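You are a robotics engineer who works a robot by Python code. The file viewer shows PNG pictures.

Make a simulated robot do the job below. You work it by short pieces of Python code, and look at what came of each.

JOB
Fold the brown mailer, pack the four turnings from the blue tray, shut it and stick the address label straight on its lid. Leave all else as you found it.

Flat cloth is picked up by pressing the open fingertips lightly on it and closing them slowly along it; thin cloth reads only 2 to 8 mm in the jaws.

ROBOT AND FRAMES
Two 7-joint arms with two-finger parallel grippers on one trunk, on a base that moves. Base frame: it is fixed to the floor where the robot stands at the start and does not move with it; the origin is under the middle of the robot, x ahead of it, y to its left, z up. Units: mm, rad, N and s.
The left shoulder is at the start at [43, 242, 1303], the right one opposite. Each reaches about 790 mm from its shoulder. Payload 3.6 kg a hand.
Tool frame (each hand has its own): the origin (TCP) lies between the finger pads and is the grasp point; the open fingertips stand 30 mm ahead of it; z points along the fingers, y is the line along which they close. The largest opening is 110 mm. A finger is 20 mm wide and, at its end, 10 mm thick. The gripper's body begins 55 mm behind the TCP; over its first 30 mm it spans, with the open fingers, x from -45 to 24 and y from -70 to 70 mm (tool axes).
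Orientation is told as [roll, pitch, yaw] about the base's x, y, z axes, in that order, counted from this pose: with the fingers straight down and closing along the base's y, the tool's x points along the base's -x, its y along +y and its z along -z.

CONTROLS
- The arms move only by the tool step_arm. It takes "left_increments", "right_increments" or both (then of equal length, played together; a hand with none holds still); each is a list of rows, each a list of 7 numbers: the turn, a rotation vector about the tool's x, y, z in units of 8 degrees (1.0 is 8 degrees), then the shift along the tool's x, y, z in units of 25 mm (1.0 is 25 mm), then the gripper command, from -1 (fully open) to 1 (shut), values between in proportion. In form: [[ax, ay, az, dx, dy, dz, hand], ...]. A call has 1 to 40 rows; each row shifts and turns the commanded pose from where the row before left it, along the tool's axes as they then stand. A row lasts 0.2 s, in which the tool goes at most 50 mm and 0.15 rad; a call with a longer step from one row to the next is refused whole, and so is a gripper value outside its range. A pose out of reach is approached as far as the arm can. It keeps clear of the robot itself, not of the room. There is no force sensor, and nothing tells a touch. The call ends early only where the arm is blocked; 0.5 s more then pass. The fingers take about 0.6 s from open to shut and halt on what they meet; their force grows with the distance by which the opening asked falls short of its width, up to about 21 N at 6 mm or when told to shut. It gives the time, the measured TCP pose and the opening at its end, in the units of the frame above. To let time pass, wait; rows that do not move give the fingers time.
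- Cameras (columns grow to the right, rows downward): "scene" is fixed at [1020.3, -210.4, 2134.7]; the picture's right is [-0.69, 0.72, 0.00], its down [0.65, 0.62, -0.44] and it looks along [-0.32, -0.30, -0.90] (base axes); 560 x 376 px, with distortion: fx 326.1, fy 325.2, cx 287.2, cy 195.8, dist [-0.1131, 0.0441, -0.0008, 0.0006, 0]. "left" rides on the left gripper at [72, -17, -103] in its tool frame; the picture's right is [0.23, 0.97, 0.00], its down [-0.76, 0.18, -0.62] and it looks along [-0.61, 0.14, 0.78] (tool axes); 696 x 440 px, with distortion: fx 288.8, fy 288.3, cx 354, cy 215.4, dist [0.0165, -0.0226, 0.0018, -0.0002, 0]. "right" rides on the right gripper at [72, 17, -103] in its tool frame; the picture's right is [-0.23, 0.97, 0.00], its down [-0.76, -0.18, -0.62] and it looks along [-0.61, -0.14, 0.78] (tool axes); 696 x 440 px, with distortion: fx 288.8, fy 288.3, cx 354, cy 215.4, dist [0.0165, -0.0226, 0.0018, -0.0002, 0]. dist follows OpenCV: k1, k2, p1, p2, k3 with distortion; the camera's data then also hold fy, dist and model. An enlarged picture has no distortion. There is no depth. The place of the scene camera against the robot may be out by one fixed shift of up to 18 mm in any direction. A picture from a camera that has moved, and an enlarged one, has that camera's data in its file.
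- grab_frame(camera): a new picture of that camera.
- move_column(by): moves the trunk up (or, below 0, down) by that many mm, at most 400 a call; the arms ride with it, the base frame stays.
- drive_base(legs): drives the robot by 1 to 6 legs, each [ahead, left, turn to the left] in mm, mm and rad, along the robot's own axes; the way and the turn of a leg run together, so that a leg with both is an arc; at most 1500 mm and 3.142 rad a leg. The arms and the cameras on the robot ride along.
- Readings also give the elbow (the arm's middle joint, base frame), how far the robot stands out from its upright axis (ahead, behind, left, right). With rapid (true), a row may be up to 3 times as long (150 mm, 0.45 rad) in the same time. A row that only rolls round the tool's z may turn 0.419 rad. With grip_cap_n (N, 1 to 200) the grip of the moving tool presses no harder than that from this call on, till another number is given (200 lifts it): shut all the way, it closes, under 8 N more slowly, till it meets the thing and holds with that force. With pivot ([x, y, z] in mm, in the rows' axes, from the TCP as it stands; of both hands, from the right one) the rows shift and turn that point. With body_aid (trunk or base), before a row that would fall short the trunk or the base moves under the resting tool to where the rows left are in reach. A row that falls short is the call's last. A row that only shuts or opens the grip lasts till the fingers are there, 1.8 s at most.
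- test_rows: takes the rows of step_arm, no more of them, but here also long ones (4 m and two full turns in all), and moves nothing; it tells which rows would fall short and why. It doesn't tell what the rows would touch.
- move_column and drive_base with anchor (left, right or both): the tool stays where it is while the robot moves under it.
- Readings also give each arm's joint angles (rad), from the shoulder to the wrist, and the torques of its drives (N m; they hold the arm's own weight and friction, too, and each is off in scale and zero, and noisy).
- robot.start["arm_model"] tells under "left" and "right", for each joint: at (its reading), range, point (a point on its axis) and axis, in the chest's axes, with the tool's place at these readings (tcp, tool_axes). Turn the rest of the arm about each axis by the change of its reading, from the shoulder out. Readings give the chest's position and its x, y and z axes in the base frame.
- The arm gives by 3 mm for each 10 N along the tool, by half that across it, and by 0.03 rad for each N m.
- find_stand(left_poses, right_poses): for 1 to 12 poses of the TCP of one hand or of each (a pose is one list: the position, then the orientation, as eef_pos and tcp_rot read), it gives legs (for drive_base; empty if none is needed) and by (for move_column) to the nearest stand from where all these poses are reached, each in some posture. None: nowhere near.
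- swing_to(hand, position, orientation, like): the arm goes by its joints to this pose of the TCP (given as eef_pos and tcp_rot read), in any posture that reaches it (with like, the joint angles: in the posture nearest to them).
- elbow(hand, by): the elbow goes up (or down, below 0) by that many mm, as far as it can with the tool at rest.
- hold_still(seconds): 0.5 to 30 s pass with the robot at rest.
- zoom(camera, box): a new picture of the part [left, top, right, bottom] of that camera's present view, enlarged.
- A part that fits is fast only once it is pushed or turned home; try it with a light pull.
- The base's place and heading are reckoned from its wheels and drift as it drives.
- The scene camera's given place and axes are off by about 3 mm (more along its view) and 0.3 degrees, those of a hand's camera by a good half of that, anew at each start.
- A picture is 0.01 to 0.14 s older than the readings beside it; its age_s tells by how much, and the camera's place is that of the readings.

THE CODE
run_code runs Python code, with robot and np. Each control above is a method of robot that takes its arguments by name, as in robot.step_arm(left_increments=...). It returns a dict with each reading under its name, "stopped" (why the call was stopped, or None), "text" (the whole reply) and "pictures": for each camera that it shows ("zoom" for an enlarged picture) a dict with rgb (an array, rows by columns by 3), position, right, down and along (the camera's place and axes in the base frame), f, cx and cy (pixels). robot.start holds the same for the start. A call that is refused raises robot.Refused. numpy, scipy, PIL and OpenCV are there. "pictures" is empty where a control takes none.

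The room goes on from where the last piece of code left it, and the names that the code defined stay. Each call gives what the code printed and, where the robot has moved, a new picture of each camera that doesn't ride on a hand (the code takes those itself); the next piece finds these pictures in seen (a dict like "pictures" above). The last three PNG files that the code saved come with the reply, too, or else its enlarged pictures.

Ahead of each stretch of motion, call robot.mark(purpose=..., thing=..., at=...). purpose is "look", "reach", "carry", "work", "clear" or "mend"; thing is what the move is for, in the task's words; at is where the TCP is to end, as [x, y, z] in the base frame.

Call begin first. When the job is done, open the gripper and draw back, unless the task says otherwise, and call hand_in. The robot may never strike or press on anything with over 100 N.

Request:
begin()

```text
The code runs in /workdir/runs/start0.
time_s: 0.0
left_eef_pos: [464.9, 242.3, 951.9]
left_tcp_rot: [0.0, -0.001, 0.0]
left_gripper_width: 110.1
left_joint angles: [0.517, -0.23, 0.237, 1.646, 0.845, -2.744, 0.911]
left_joint torques: [13.14, -0.66, -2.27, 5.05, 0.0, -0.02, 0.08]
left_elbow: [202.8, 174.7, 1039.6]
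right_eef_pos: [464.2, -241.5, 952.0]
right_tcp_rot: [0.0, 0.001, 0.001]
right_gripper_width: 109.9
right_joint angles: [0.501, -0.155, 0.159, 1.646, 1.028, -2.824, 1.072]
right_joint torques: [11.84, -0.96, -0.92, 5.01, 0.0, 0.06, -0.03]
right_elbow: [199.5, -199.8, 1034.3]
trunk travel left (down, up): [-417.0, 346.0]
robot x, y, heading: [-0.5, -1.4, 0.002]
stands out: [524.0, 306.0, 312.0, 312.0]
chest position: [23.0, -0.0, 1304.8]
chest axes: [[0.998, 0.0, -0.0634], [0.0, 1.0, 0.0], [0.0634, 0.0, 0.998]]
at 0 s; pictures: scene
```

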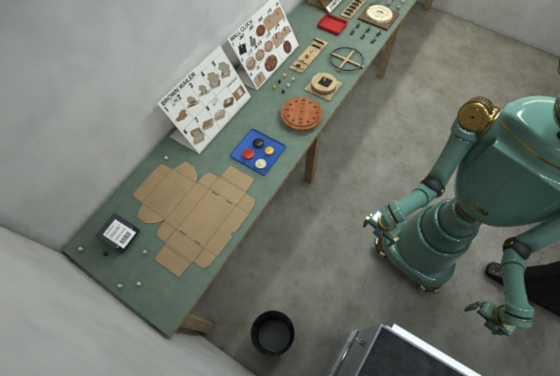

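```python
from PIL import Image
import json
print(robot.start.keys())
print(robot.start['text'])
p=robot.start['pictures']['scene']
print({k:v for k,v in p.items() if k!='rgb'})
z=robot.zoom(camera='scene',box=[150,40,260,160]); Image.fromarray(z['pictures']['zoom']['rgb']).save('z1.png')
print({k:v for k,v in z['pictures']['zoom'].items() if k!='rgb'}, z['pictures']['zoom']['rgb'].shape)
z=robot.zoom(camera='scene',box=[120,150,270,290]); Image.fromarray(z['pictures']['zoom']['rgb']).save('z2.png')
z=robot.zoom(camera='scene',box=[60,190,180,310]); Image.fromarray(z['pictures']['zoom']['rgb']).save('z3.png')
```

```text
dict_keys(['stopped', 'text', 'time_s', 'left_eef_pos', 'left_tcp_rot', 'left_gripper_width', 'left_joint angles', 'left_joint torques', 'left_elbow', 'right_eef_pos', 'right_tcp_rot', 'right_gripper_width', 'right_joint angles', 'right_joint torques', 'right_elbow', 'trunk travel left (down, up)', 'robot x, y, heading', 'stands out', 'chest position', 'chest axes', 'pictures', 'arm_model'])
time_s: 0.0
left_eef_pos: [464.9, 242.3, 951.9]
left_tcp_rot: [0.0, -0.001, 0.0]
left_gripper_width: 110.1
left_joint angles: [0.517, -0.23, 0.237, 1.646, 0.845, -2.744, 0.911]
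left_joint torques: [13.14, -0.66, -2.27, 5.05, 0.0, -0.02, 0.08]
left_elbow: [202.8, 174.7, 1039.6]
right_eef_pos: [464.2, -241.5, 952.0]
right_tcp_rot: [0.0, 0.001, 0.001]
right_gripper_width: 109.9
right_joint angles: [0.501, -0.155, 0.159, 1.646, 1.028, -2.824, 1.072]
right_joint torques: [11.84, -0.96, -0.92, 5.01, 0.0, 0.06, -0.03]
right_elbow: [199.5, -199.8, 1034.3]
trunk travel left (down, up): [-417.0, 346.0]
robot x, y, heading: [-0.5, -1.4, 0.002]
stands out: [524.0, 306.0, 312.0, 312.0]
chest position: [23.0, -0.0, 1304.8]
chest axes: [[0.998, 0.0, -0.0634], [0.0, 1.0, 0.0], [0.0634, 0.0, 0.998]]
{'position': array([1020.3, -210.4, 2134.7]), 'right': array([-0.6913,  0.7225,  0.    ]), 'down': array([ 0.6484,  0.6204, -0.4411]), 'along': array([-0.3187, -0.3049, -0.8975]), 'f': 326.1, 'cx': 287.2, 'cy': 195.8, 'fy': 325.2, 'dist': array([-0.1131,  0.0441, -0.0008,  0.0006,  0.    ]), 'model': 'radial', 'age_s': 0.088}
{'position': array([1020.3, -210.4, 2134.7]), 'right': array([-0.6913,  0.7225,  0.    ]), 'down': array([ 0.6484,  0.6204, -0.4411]), 'along': array([-0.3187, -0.3049, -0.8975]), 'f': 965.7, 'cx': 532.4, 'cy': 481.9, 'age_s': 0.088} (375, 560, 3)
at 0 s; pictures: z1.png, z2.png, z3.png
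```

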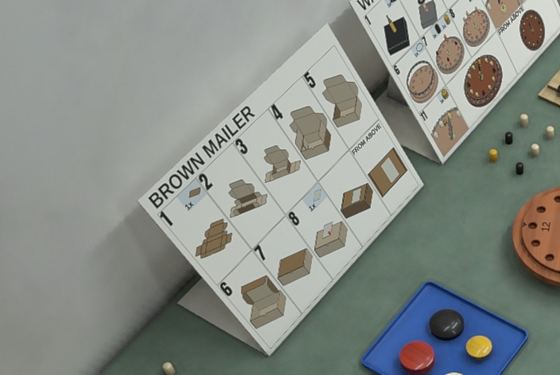

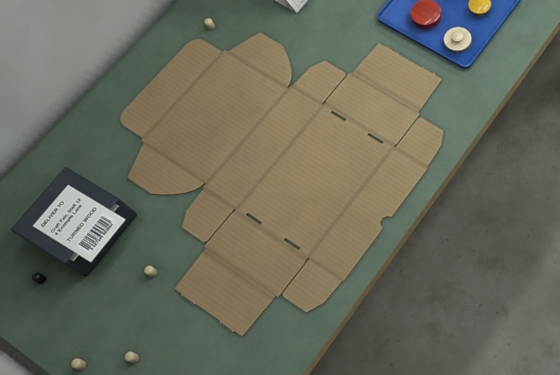

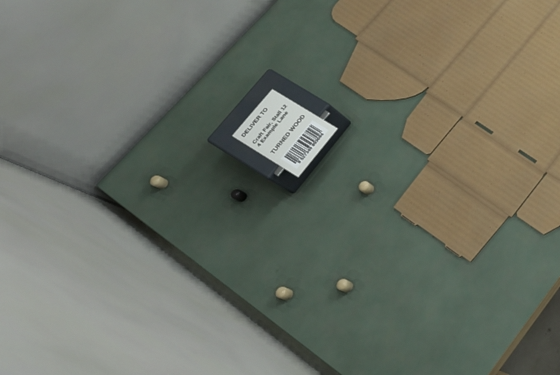

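```python
import cv2
def Z(box,name,cam='scene',up=2):
    z=robot.zoom(camera=cam,box=box)['pictures']['zoom']
    im=Image.fromarray(z['rgb'])
    if up!=1: im=im.resize((im.width*up,im.height*up),Image.LANCZOS)
    im.save(name); return z
za=Z([158,75,220,125],'z1.png')
zb=Z([190,50,252,100],'z2.png')
zc=Z([180,100,250,155],'z3.png')
```

```text
at 0 s; pictures: z1.png, z2.png, z3.png
```

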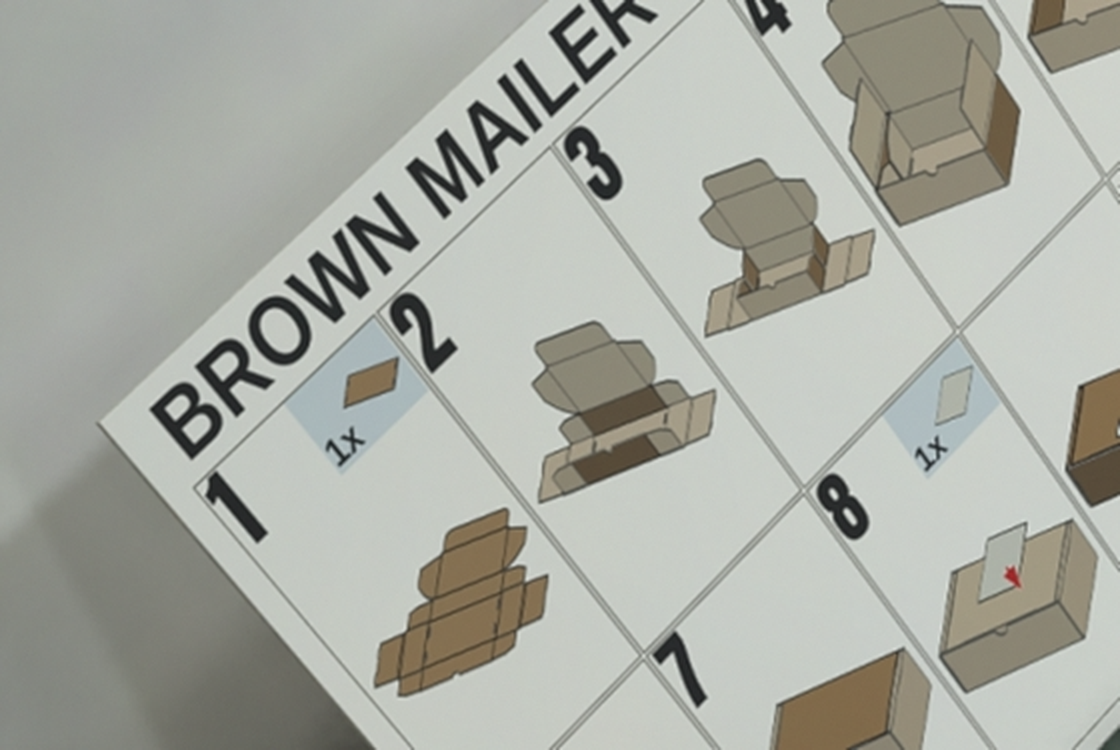

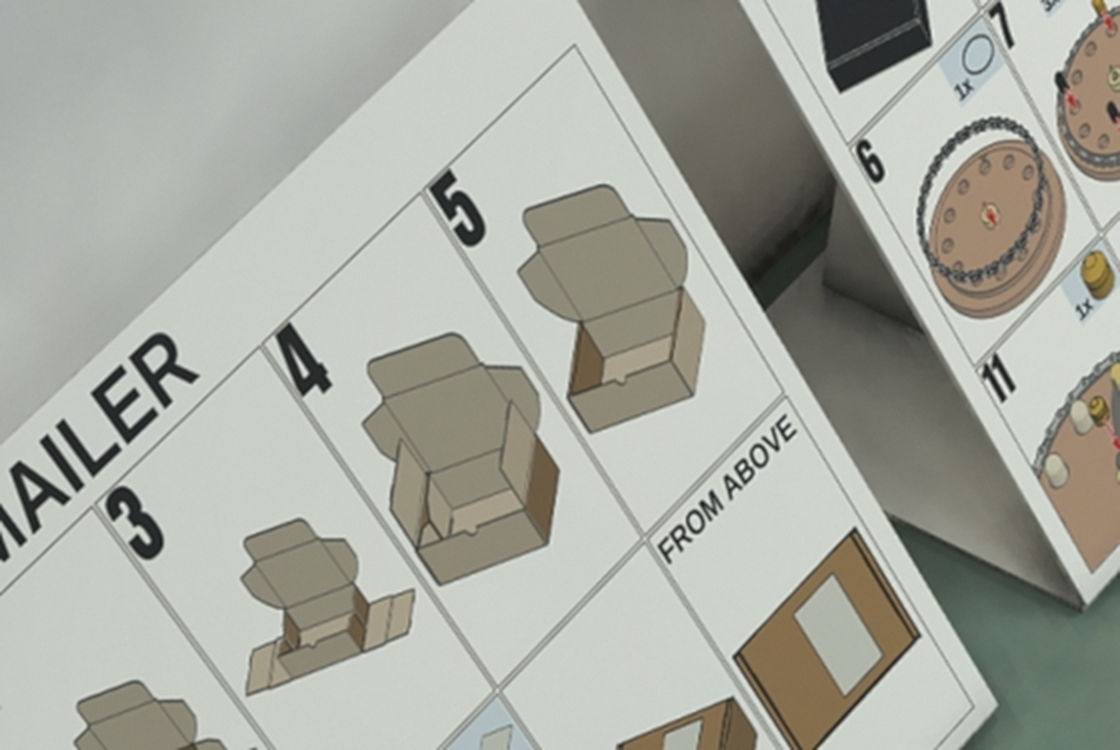

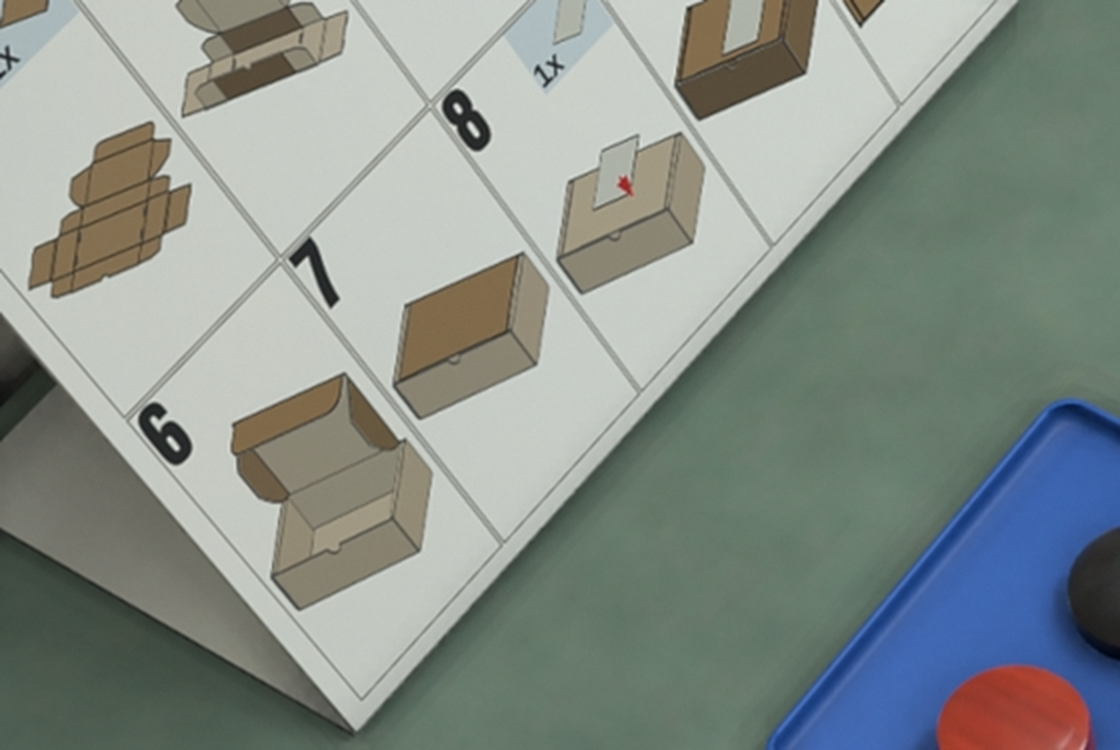

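```python
def G(cam,name=None,up=1):
    p=robot.grab_frame(camera=cam)['pictures'][cam]
    if name:
        im=Image.fromarray(p['rgb'])
        if up!=1: im=im.resize((int(im.width*up),int(im.height*up)),Image.LANCZOS)
        im.save(name)
    return p
pl=G('left','z1.png',1.5); pr=G('right','z2.png',1.5)
zc=Z([205,80,255,125],'z3.png')
print(json.dumps(robot.start['arm_model'],default=lambda o:o.tolist()))
```

```text
{"left": {"at": [0.51644, -0.23056, 0.23771, 1.64497, 0.84404, -2.74436, 0.91089], "range": [[-1.15192, 2.96706], [-0.40143, 2.56563], [-2.56563, 2.56563], [0.03491, 2.51327], [-2.86234, 2.86234], [-2.86234, 2.86234], [-3.00197, 3.00197]], "point": [[19.4, 173.7, 0.2], [19.4, 241.7, 0.2], [64.4, 220.3, -79.0], [194.9, 177.1, -251.2], [287.6, 193.6, -229.2], [450.8, 241.7, -132.3], [454.3, 241.7, -187.1]], "axis": [[0.0, -1.0, 0.0], [0.8693, 0.0, 0.4942], [-0.4811, 0.2286, 0.8463], [0.0949, -0.9461, 0.3095], [-0.8334, -0.2456, -0.4951], [-0.7146, -0.5307, 0.4558], [-0.0634, 0.0, 0.998]], "slides": [false, false, false, false, false, false, false], "tcp": [462.9, 241.7, -321.9], "tool_axes": [[-0.998, 0.0001, -0.0634], [0.0002, 1.0, 0.0], [0.0634, 0.0, -0.998]]}, "right": {"at": [0.50108, -0.15568, 0.15813, 1.64515, 1.02748, -2.82447, 1.07216], "range": [[-1.15192, 2.96706], [-0.40143, 2.56563], [-2.56563, 2.56563], [0.03491, 2.51327], [-2.86234, 2.86234], [-2.86234, 2.86234], [-3.00197, 3.00197]], "point": [[19.4, -173.7, 0.2], [19.4, -241.7, 0.2], [63.9, -227.2, -80.8], [193.2, -197.9, -256.8], [286.3, -209.1, -233.4], [450.8, -241.7, -132.3], [454.3, -241.7, -187.2]], "axis": [[0.0, -1.0, 0.0], [-0.8768, 0.0, -0.4808], [0.475, 0.155, -0.8662], [-0.0645, -0.9756, -0.2099], [0.8399, -0.1667, 0.5165], [0.7906, -0.4142, -0.451], [0.0633, -0.0001, -0.998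]], "slides": [false, false, false, false, false, false, false], "tcp": [462.8, -241.7, -321.9], "tool_axes": [[-0.998, 0.0001, -0.0633], [0.0001, 1.0, -0.0001], [0.0633, -0.0001, -0.998]]}}
at 0 s; pictures: z1.png, z2.png, z3.png
```

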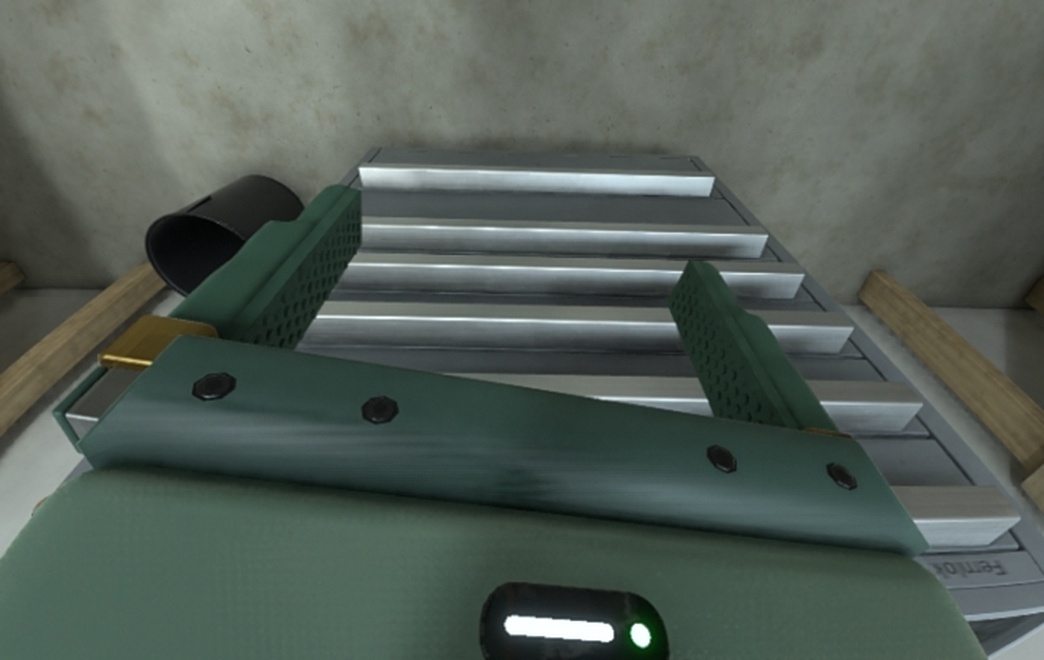

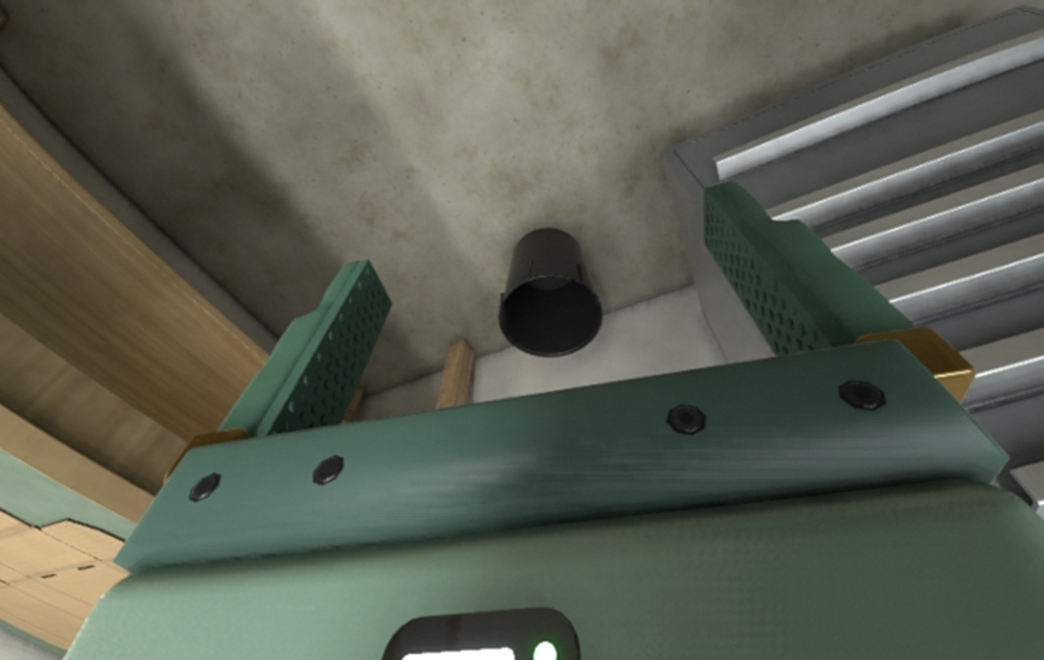

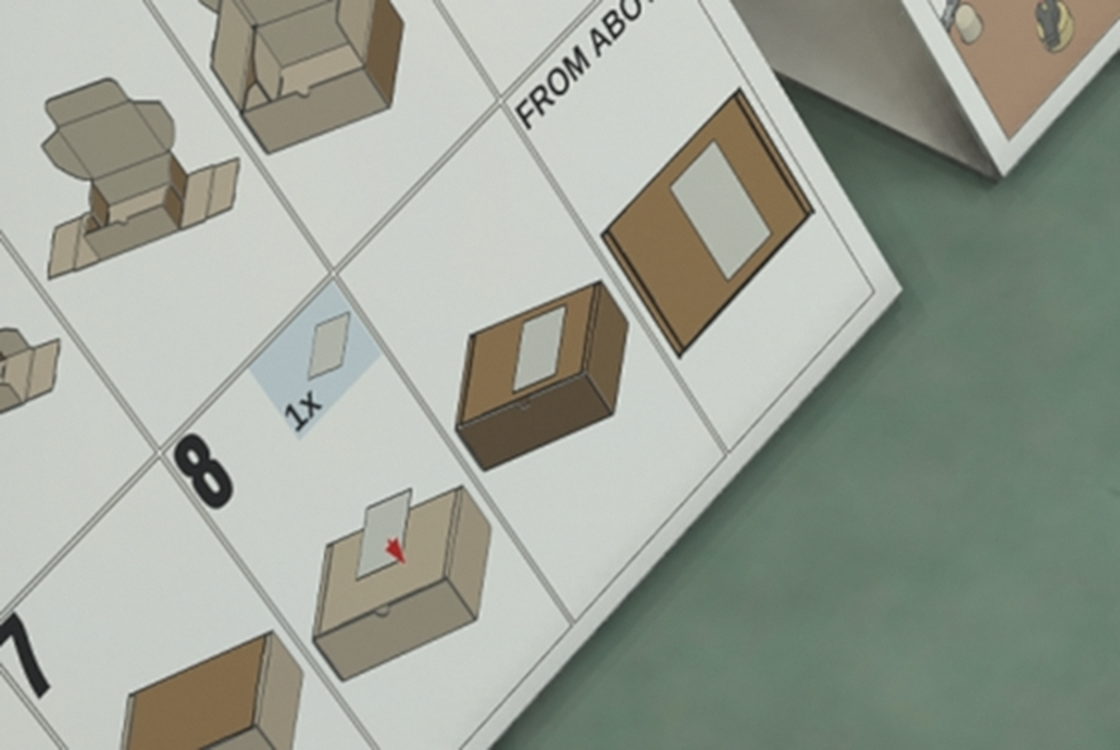

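```python
def ray(p,u,v):
    f=p['f'];fy=p.get('fy',f)
    if 'dist' in p and p['dist'] is not None:
        K=np.array([[f,0,p['cx']],[0,fy,p['cy']],[0,0,1.]])
        x,y=cv2.undistortPointsIter(np.array([[[u,v]]],float),K,np.array(p['dist'],float),None,None,(cv2.TERM_CRITERIA_COUNT|cv2.TERM_CRITERIA_EPS,50,1e-9))[0,0]
    else: x,y=(u-p['cx'])/f,(v-p['cy'])/fy
    d=np.array(p['along'])+x*np.array(p['right'])+y*np.array(p['down'])
    return np.array(p['position'],float),d/np.linalg.norm(d)
def onz(p,u,v,z):
    o,d=ray(p,u,v); return o+d*(z-o[2])/d[2]
def proj(p,P):
    P=np.atleast_2d(np.array(P,float))-np.array(p['position'])
    X=P@np.array(p['right']);Y=P@np.array(p['down']);Zc=P@np.array(p['along'])
    x=X/Zc;y=Y/Zc
    if 'dist' in p and p['dist'] is not None:
        k1,k2,p1,p2,k3=p['dist'];r2=x*x+y*y;c=1+k1*r2+k2*r2*r2+k3*r2**3
        x,y=x*c+2*p1*x*y+p2*(r2+2*x*x),y*c+p1*(r2+2*y*y)+2*p2*x*y
    return np.stack([p['f']*x+p['cx'],p.get('fy',p['f'])*y+p['cy']],-1)
def tri(*obs):
    A=np.zeros((3,3));b=np.zeros(3);rs=[]
    for p,u,v in obs:
        o,d=ray(p,u,v);M=np.eye(3)-np.outer(d,d);A+=M;b+=M@o;rs.append((o,M))
    X=np.linalg.solve(A,b);return X,[round(float(np.linalg.norm(M@(X-o))),1) for o,M in rs]
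zr=Z([0,300,130,440],'z1.png','right')
zs=Z([150,170,260,280],'z2.png')
print({k:v for k,v in zr.items() if k!='rgb'},zr['rgb'].shape)
```

```text
{'position': array([ 392. , -224.8, 1055.9]), 'right': array([ 2.275e-01,  9.738e-01, -1.000e-04]), 'down': array([ 0.7619, -0.1779,  0.6228]), 'along': array([ 0.6064, -0.1417, -0.7824]), 'f': 756.7, 'cx': 1060.0, 'cy': -220.6, 'age_s': 0.031} (441, 696, 3)
at 0 s; pictures: z1.png, z2.png
```

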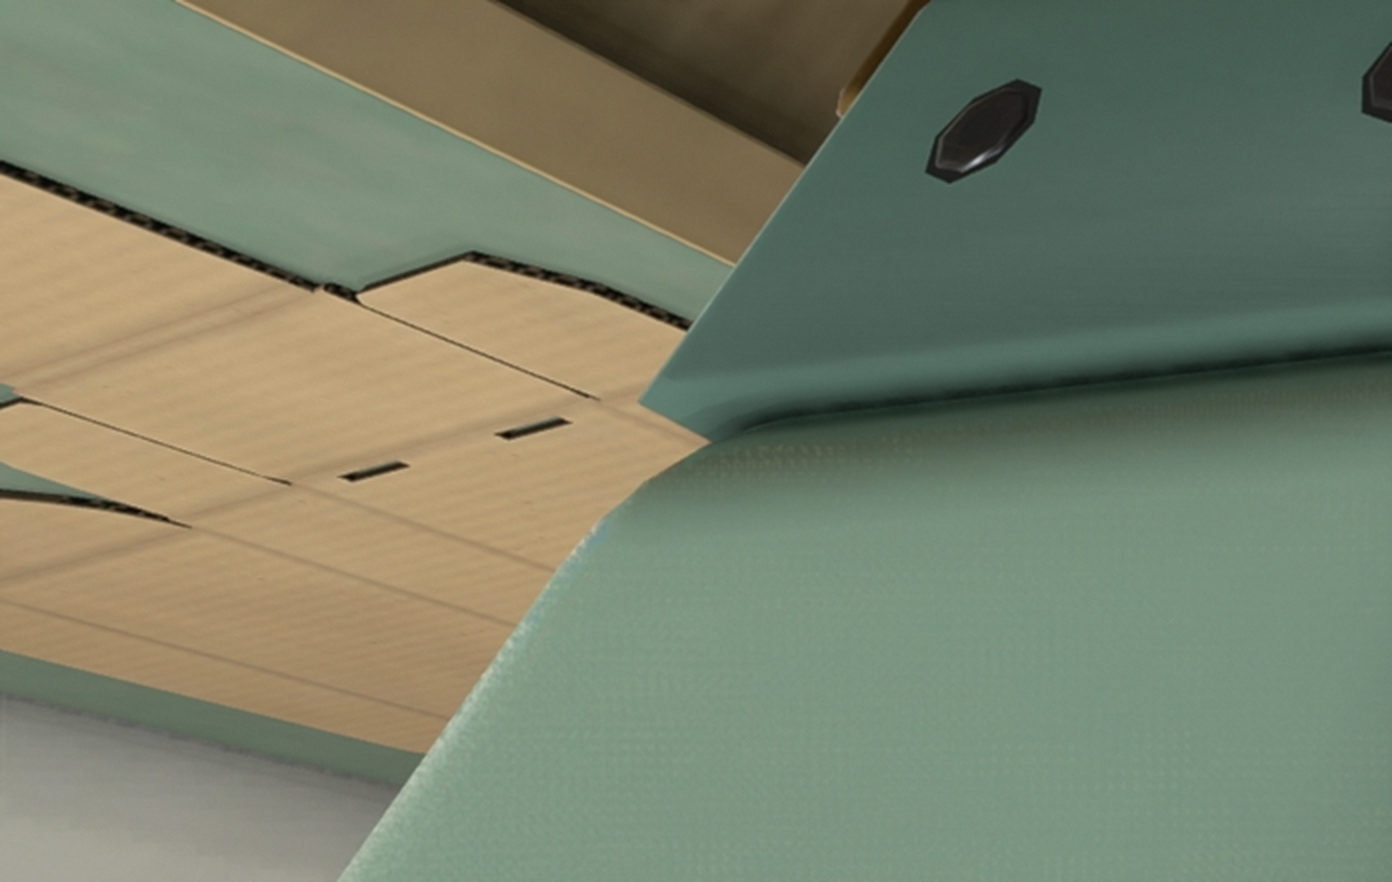

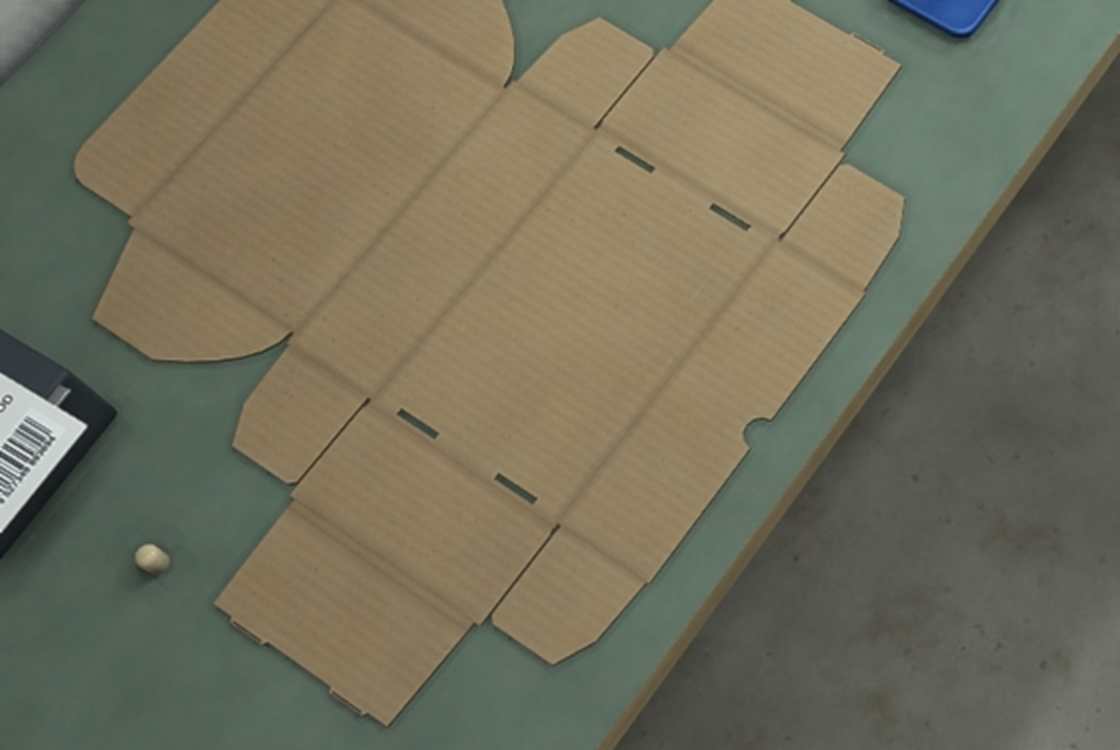

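```python
def h(u,v): return ((u+.5)/2-.5,(v+.5)/2-.5)
for a,b in [((533,428),(730,217)),((375,472),(635,159)),((597,398),(781,238)),((290,483),(598,127)),((473,258),(904,198)),((190,526),(507,86))]:
    print(tri((zr,*h(*a)),(zs,*h(*b))))
```

```text
(array([ 763.16158518, -806.0281131 ,  860.00415891]), [1.2, 1.2])
(array([ 778.39016358, -882.63091769,  860.26183316]), [1.1, 1.1])
(array([ 750.60278042, -770.73677342,  859.82190981]), [0.9, 0.9])
(array([ 779.85120641, -918.57115664,  859.95081896]), [1.0, 1.0])
(array([ 675.16180664, -734.47376315,  858.80017318]), [1.1, 1.1])
(array([ 801.7197735 , -986.77428818,  859.61079587]), [1.2, 1.2])
at 0 s; pictures: none, as the robot has not moved
```

```python
def ortho(pics,O,ex,ey,xr,yr,s,z=None):
    # image: columns along ex, rows along -ey ; s px/mm
    xs=np.arange(xr[0],xr[1],1/s);ys=np.arange(yr[1],yr[0],-1/s)
    X,Y=np.meshgrid(xs,ys)
    P=np.array(O)[None,None]+X[...,None]*np.array(ex)+Y[...,None]*np.array(ey)
    out=np.zeros(X.shape+(3,),np.uint8)
    for p in pics:
        uv=proj(p,P.reshape(-1,3)).reshape(X.shape+(2,)).astype(np.float32)
        Hh,W=p['rgb'].shape[:2]
        front=((P-np.array(p['position']))@np.array(p['along']))>0
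        m=(uv[...,0]>1)&(uv[...,0]<W-2)&(uv[...,1]>1)&(uv[...,1]<Hh-2)&front
        im=cv2.remap(np.ascontiguousarray(p['rgb']),uv[...,0],uv[...,1],cv2.INTER_CUBIC)
        out[m]=im[m]
    return out
def grid(im,xr,yr,s,step=50,col=(255,255,0)):
    im=im.copy()
    for x in np.arange(np.ceil(xr[0]/step)*step,xr[1],step):
        c=int(round((x-xr[0])*s));cv2.putText(im,str(int(x)),(c+2,12),0,0.4,col,1)
        for y in np.arange(np.ceil(yr[0]/step)*step,yr[1],step):
            r=int(round((yr[1]-y)*s));cv2.drawMarker(im,(c,r),col,0,7,1)
    for y in np.arange(np.ceil(yr[0]/step)*step,yr[1],step):
        r=int(round((yr[1]-y)*s));cv2.putText(im,str(int(y)),(2,r-2),0,0.4,col,1)
    return im
def tiles(x0,y0,x1,y1,w=90,hh=60):
    out=[]
    for y in range(y0,y1,hh-10):
        for x in range(x0,x1,w-10):
            out.append(robot.zoom(camera='scene',box=[x,y,min(x+w,560),min(y+hh,376)])['pictures']['zoom'])
    return out
T0=tiles(60,110,330,340)
sc0=G('scene')
xr=(-1500,-100);yr=(450,1400)
im=ortho([sc0]+T0,[0,0,860],[-1,0,0],[0,-1,0],xr,yr,0.9)
Image.fromarray(grid(im,xr,yr,0.9,100)).save('z1.png')
```

```text
at 0 s; pictures: z1.png
```

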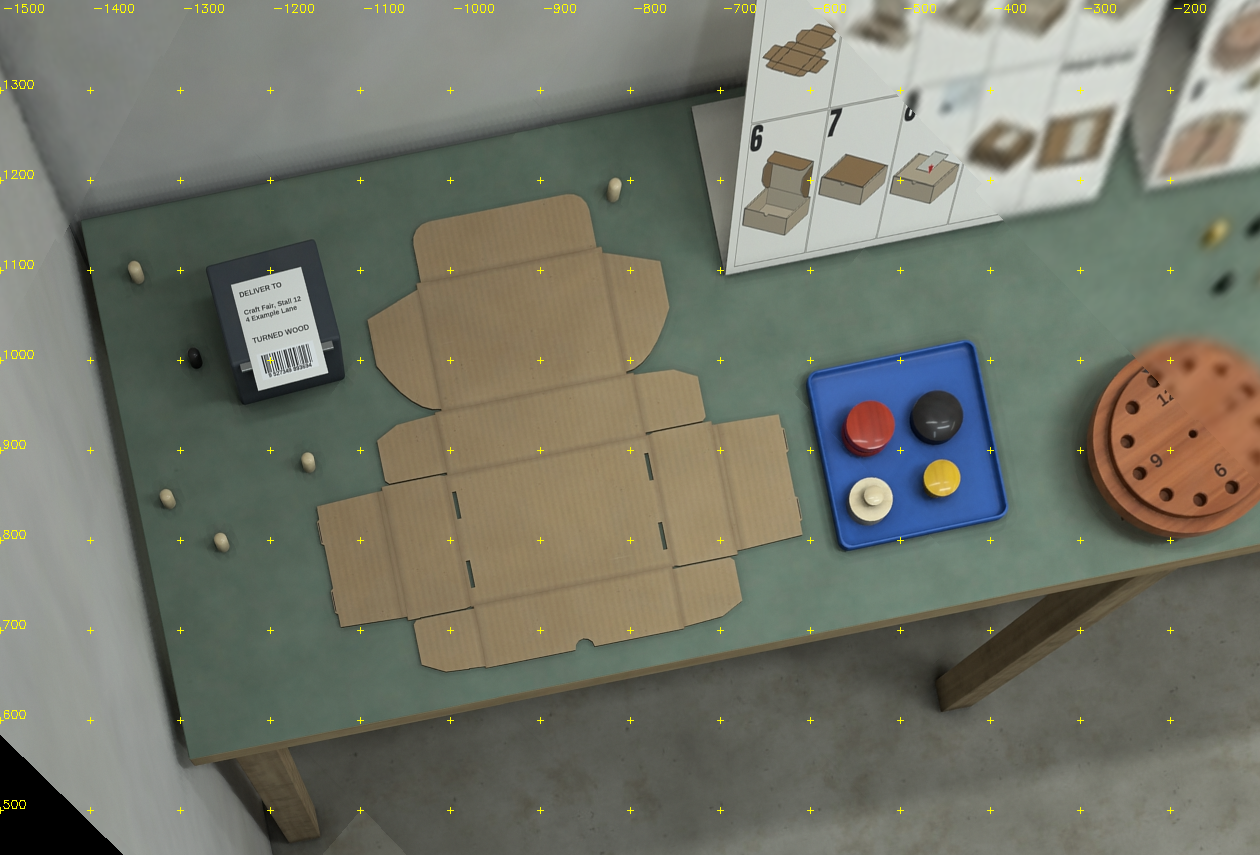

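```python
sl=[onz(zs,*h(*b),860) for b in [(730,217),(635,159),(516,488),(418,423)]]
print(np.round(sl,1))
O=np.mean(sl,0); ex=(sl[0]+sl[1]-sl[2]-sl[3]); print(np.linalg.norm(ex)/2); ex/=np.linalg.norm(ex); ey=np.cross([0,0,1],ex)
print(O,ex,ey,np.degrees(np.arctan2(ey[1],ey[0])))
xr=(-290,290);yr=(-200,380);s=2
im=ortho([sc0]+T0,O,ex,ey,xr,yr,s)
Image.fromarray(grid(im,xr,yr,s,50)).save('z1.png')
```

```text
[[ 764.1 -805.1  860. ]
 [ 779.2 -881.9  860. ]
 [ 977.3 -762.6  860. ]
 [ 992.6 -839.4  860. ]]
217.4785812771842
[ 878.33348214 -822.23715827  860.        ] [-9.80730703e-01 -1.95364500e-01 -5.22749583e-16] [ 0.1953645 -0.9807307  0.       ] -78.73398257276457
at 0 s; pictures: z1.png
```

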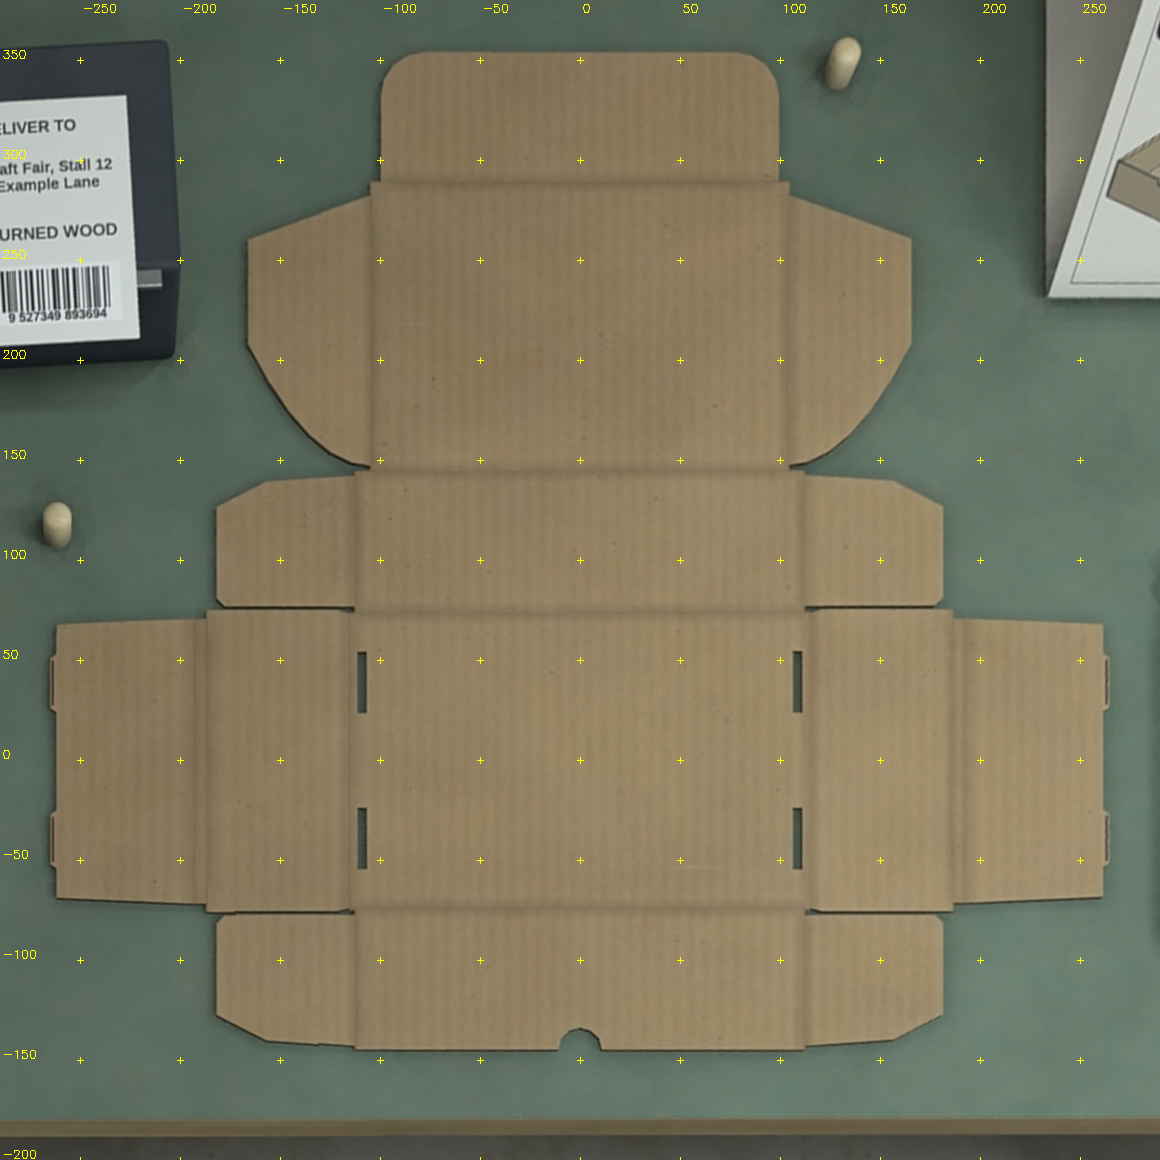

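```python
zl=Z([88,205,150,260],'z1.png')
zt=Z([225,122,290,182],'z2.png')
zk=Z([148,235,212,280],'z3.png')
```

```text
at 0 s; pictures: z1.png, z2.png, z3.png
```

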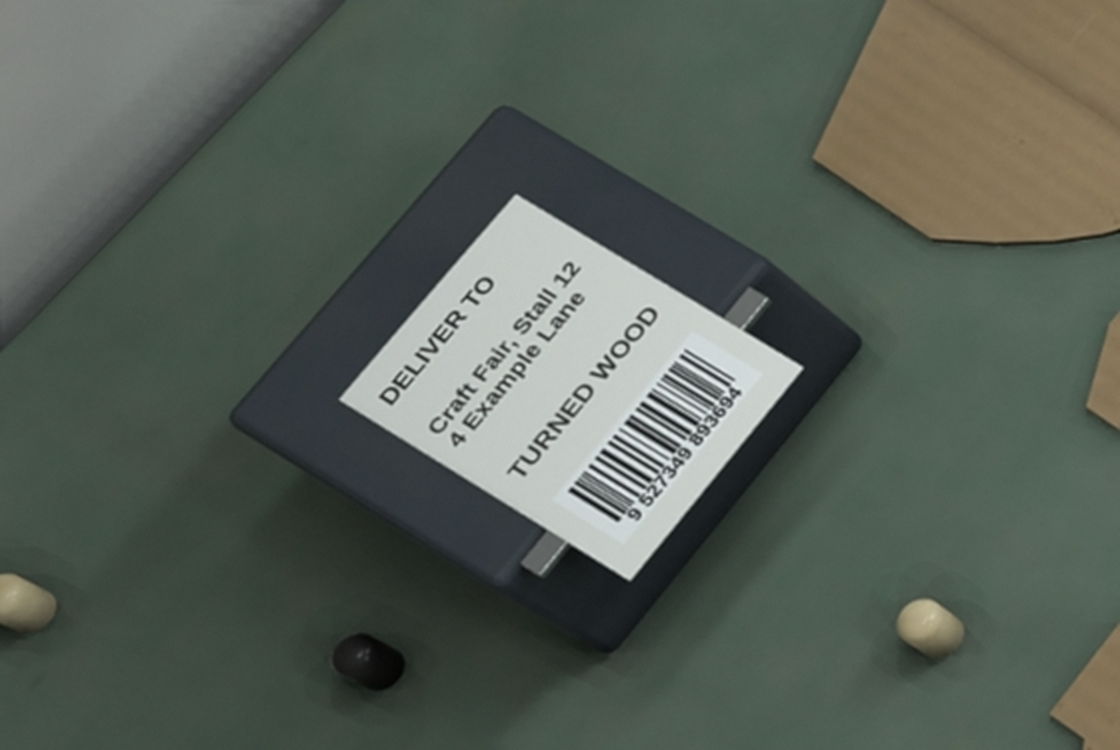

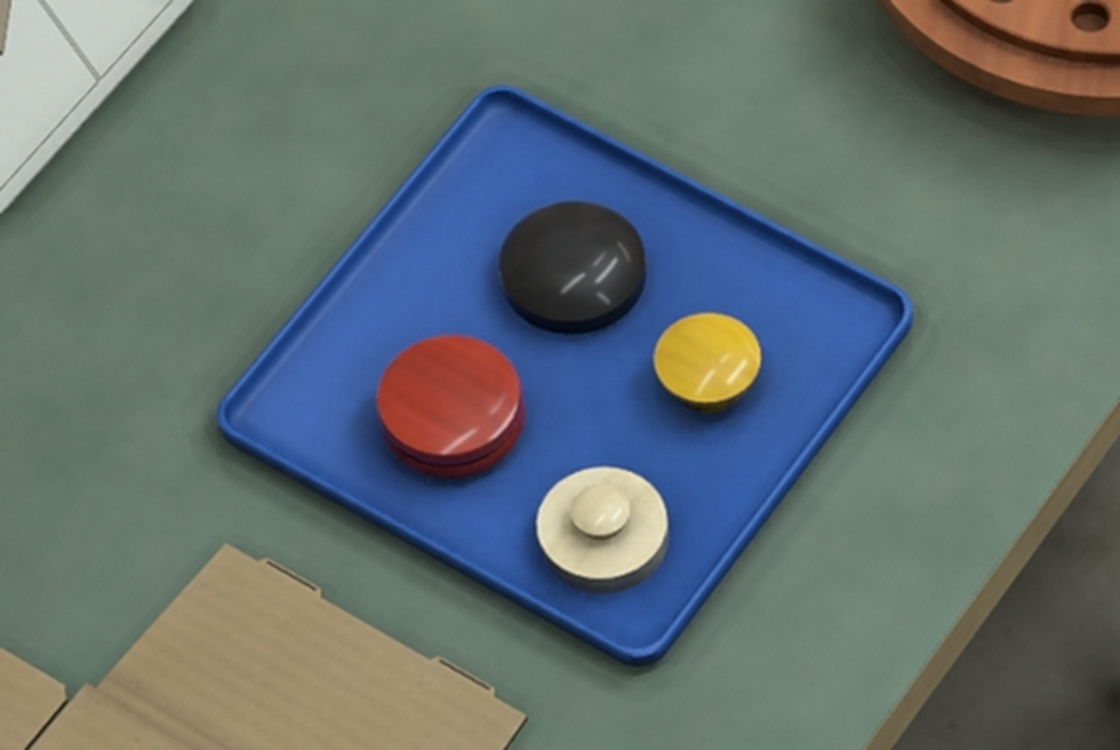

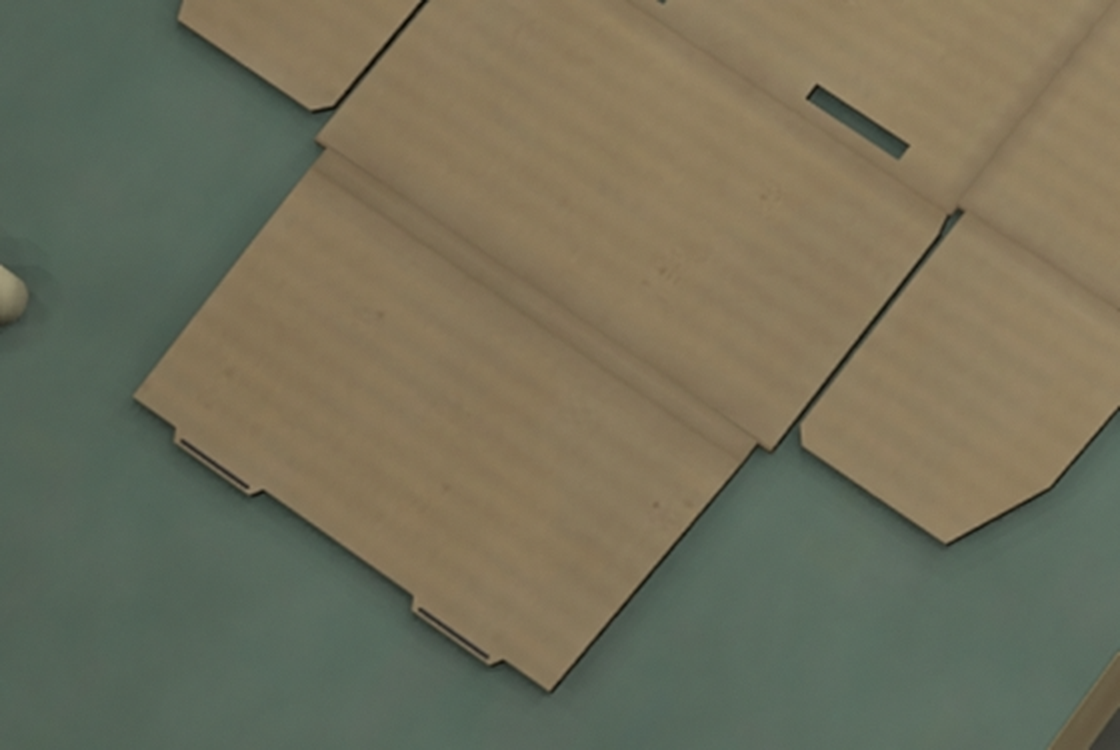

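```python
BO=O.copy(); BX=ex.copy(); BX[2]=0; BY=ey.copy(); BO[2]=860
xr=(-700,1500);yr=(-1500,200);s=0.5
T1=[robot.zoom(camera='scene',box=b)['pictures']['zoom'] for b in ([170,230,390,376],[340,170,560,376])]
im=ortho([sc0]+T1,[BO[0],BO[1],0],BX,BY,xr,yr,s)
Image.fromarray(grid(im,xr,yr,s,200)).save('z1.png')
def toB(P): 
    d=np.array(P,float)-BO; return np.array([d@BX,d@BY,d[2]])
print(toB([0,0,0]))
Z([340,170,560,376],'z2.png'); Z([230,270,470,376],'z3.png');
```

```text
[ 700.77266262 -977.98840771 -860.        ]
at 0 s; pictures: z1.png, z2.png, z3.png
```

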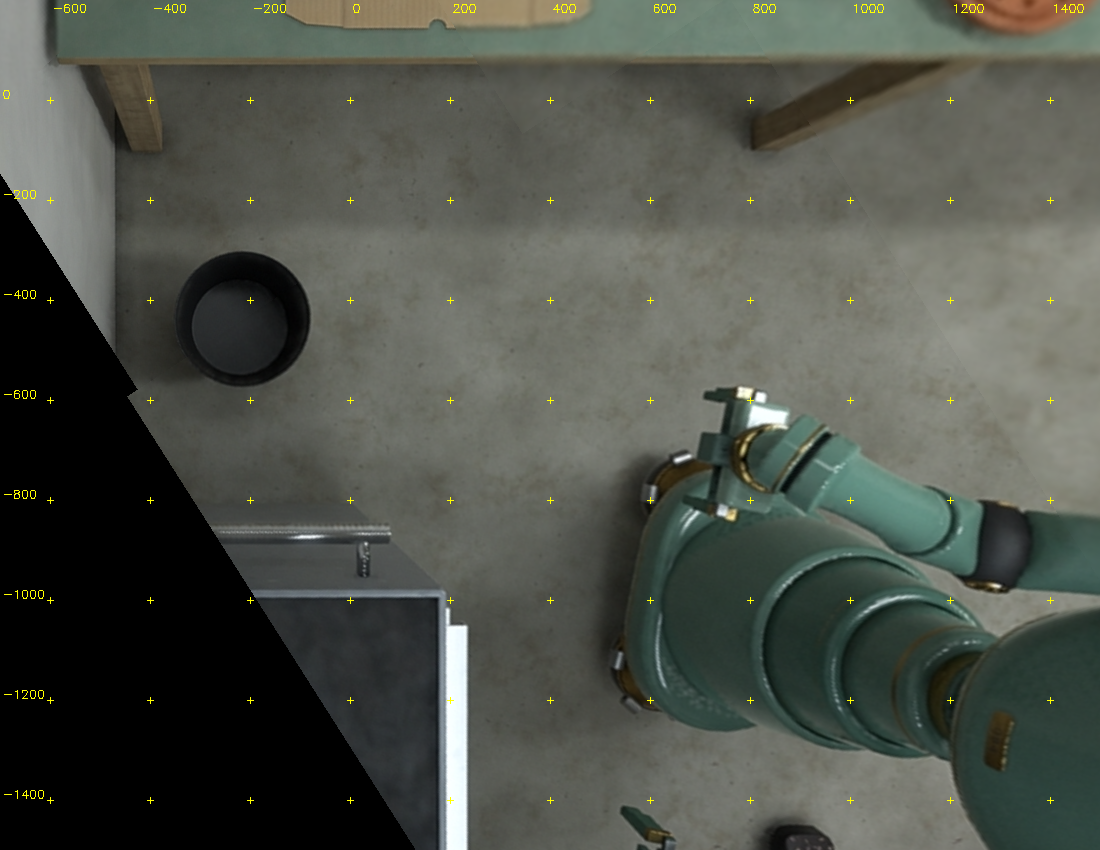

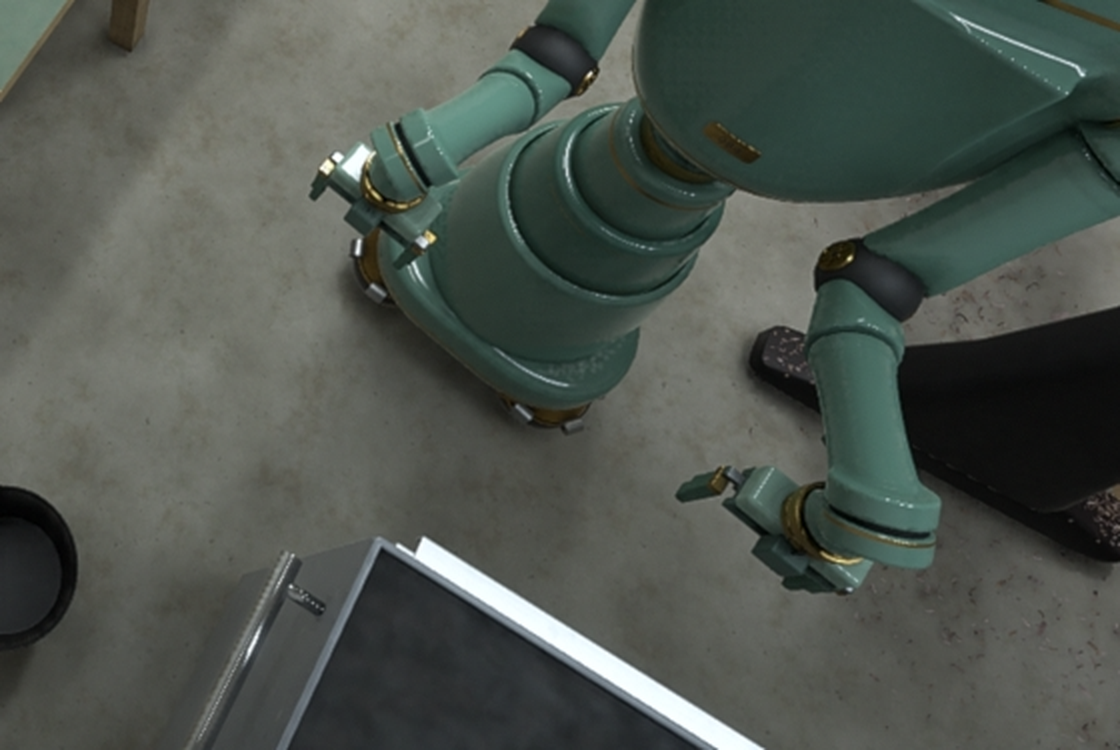

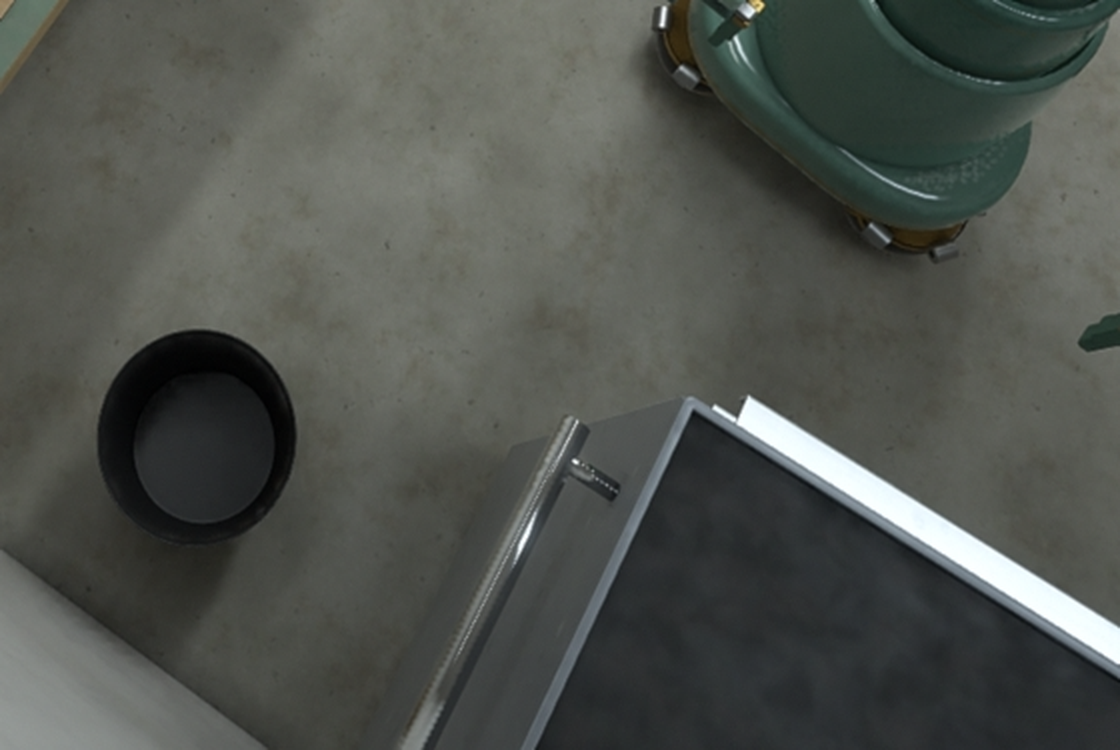

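```python
from scipy.spatial.transform import Rotation as Rot
R0=np.diag([-1.,1,-1])
def rpy2R(r): return Rot.from_euler('xyz',r).as_matrix()@R0
def R2rpy(R): return Rot.from_matrix(R@R0.T).as_euler('xyz')
RB=np.stack([BX,BY,[0,0,1]],1)
def fromB(p): return BO+RB@np.array(p,float)
zb=Z([365,195,480,305],'z2.png')
zh=Z([355,190,425,255],'z3.png')
xr=(-400,400);yr=(-400,400);s=1
im=ortho([sc0,zb],[0,0,120],[1,0,0],[0,1,0],xr,yr,s)
Image.fromarray(grid(im,xr,yr,s,100)).save('z1.png')
yawB=np.arctan2(BY[1],BY[0])
def P6(p,yaw=0): return list(fromB(p))+[0,0,yawB+yaw]
for L,Rr in [([P6([-60,0,30])],[P6([60,0,30])]),([P6([-60,0,30]),P6([-270,0,30])],[P6([60,0,30]),P6([270,0,30])]),([P6([-60,0,30]),P6([-170,230,30])],[P6([60,0,30]),P6([170,230,30])])]:
    r=robot.find_stand(left_poses=L,right_poses=Rr);print(r['text'])
```

```text
legs: [[525.0, -600.0, 0.0], [0.0, 0.0, -0.524]]
by: -100.0
legs: [[600.0, -525.0, 0.0], [0.0, 0.0, -1.047]]
by: -100.0
legs: [[600.0, -600.0, 0.0], [0.0, 0.0, -1.047]]
by: -100.0
at 0 s; pictures: scene, z2.png, z3.png, z1.png
```

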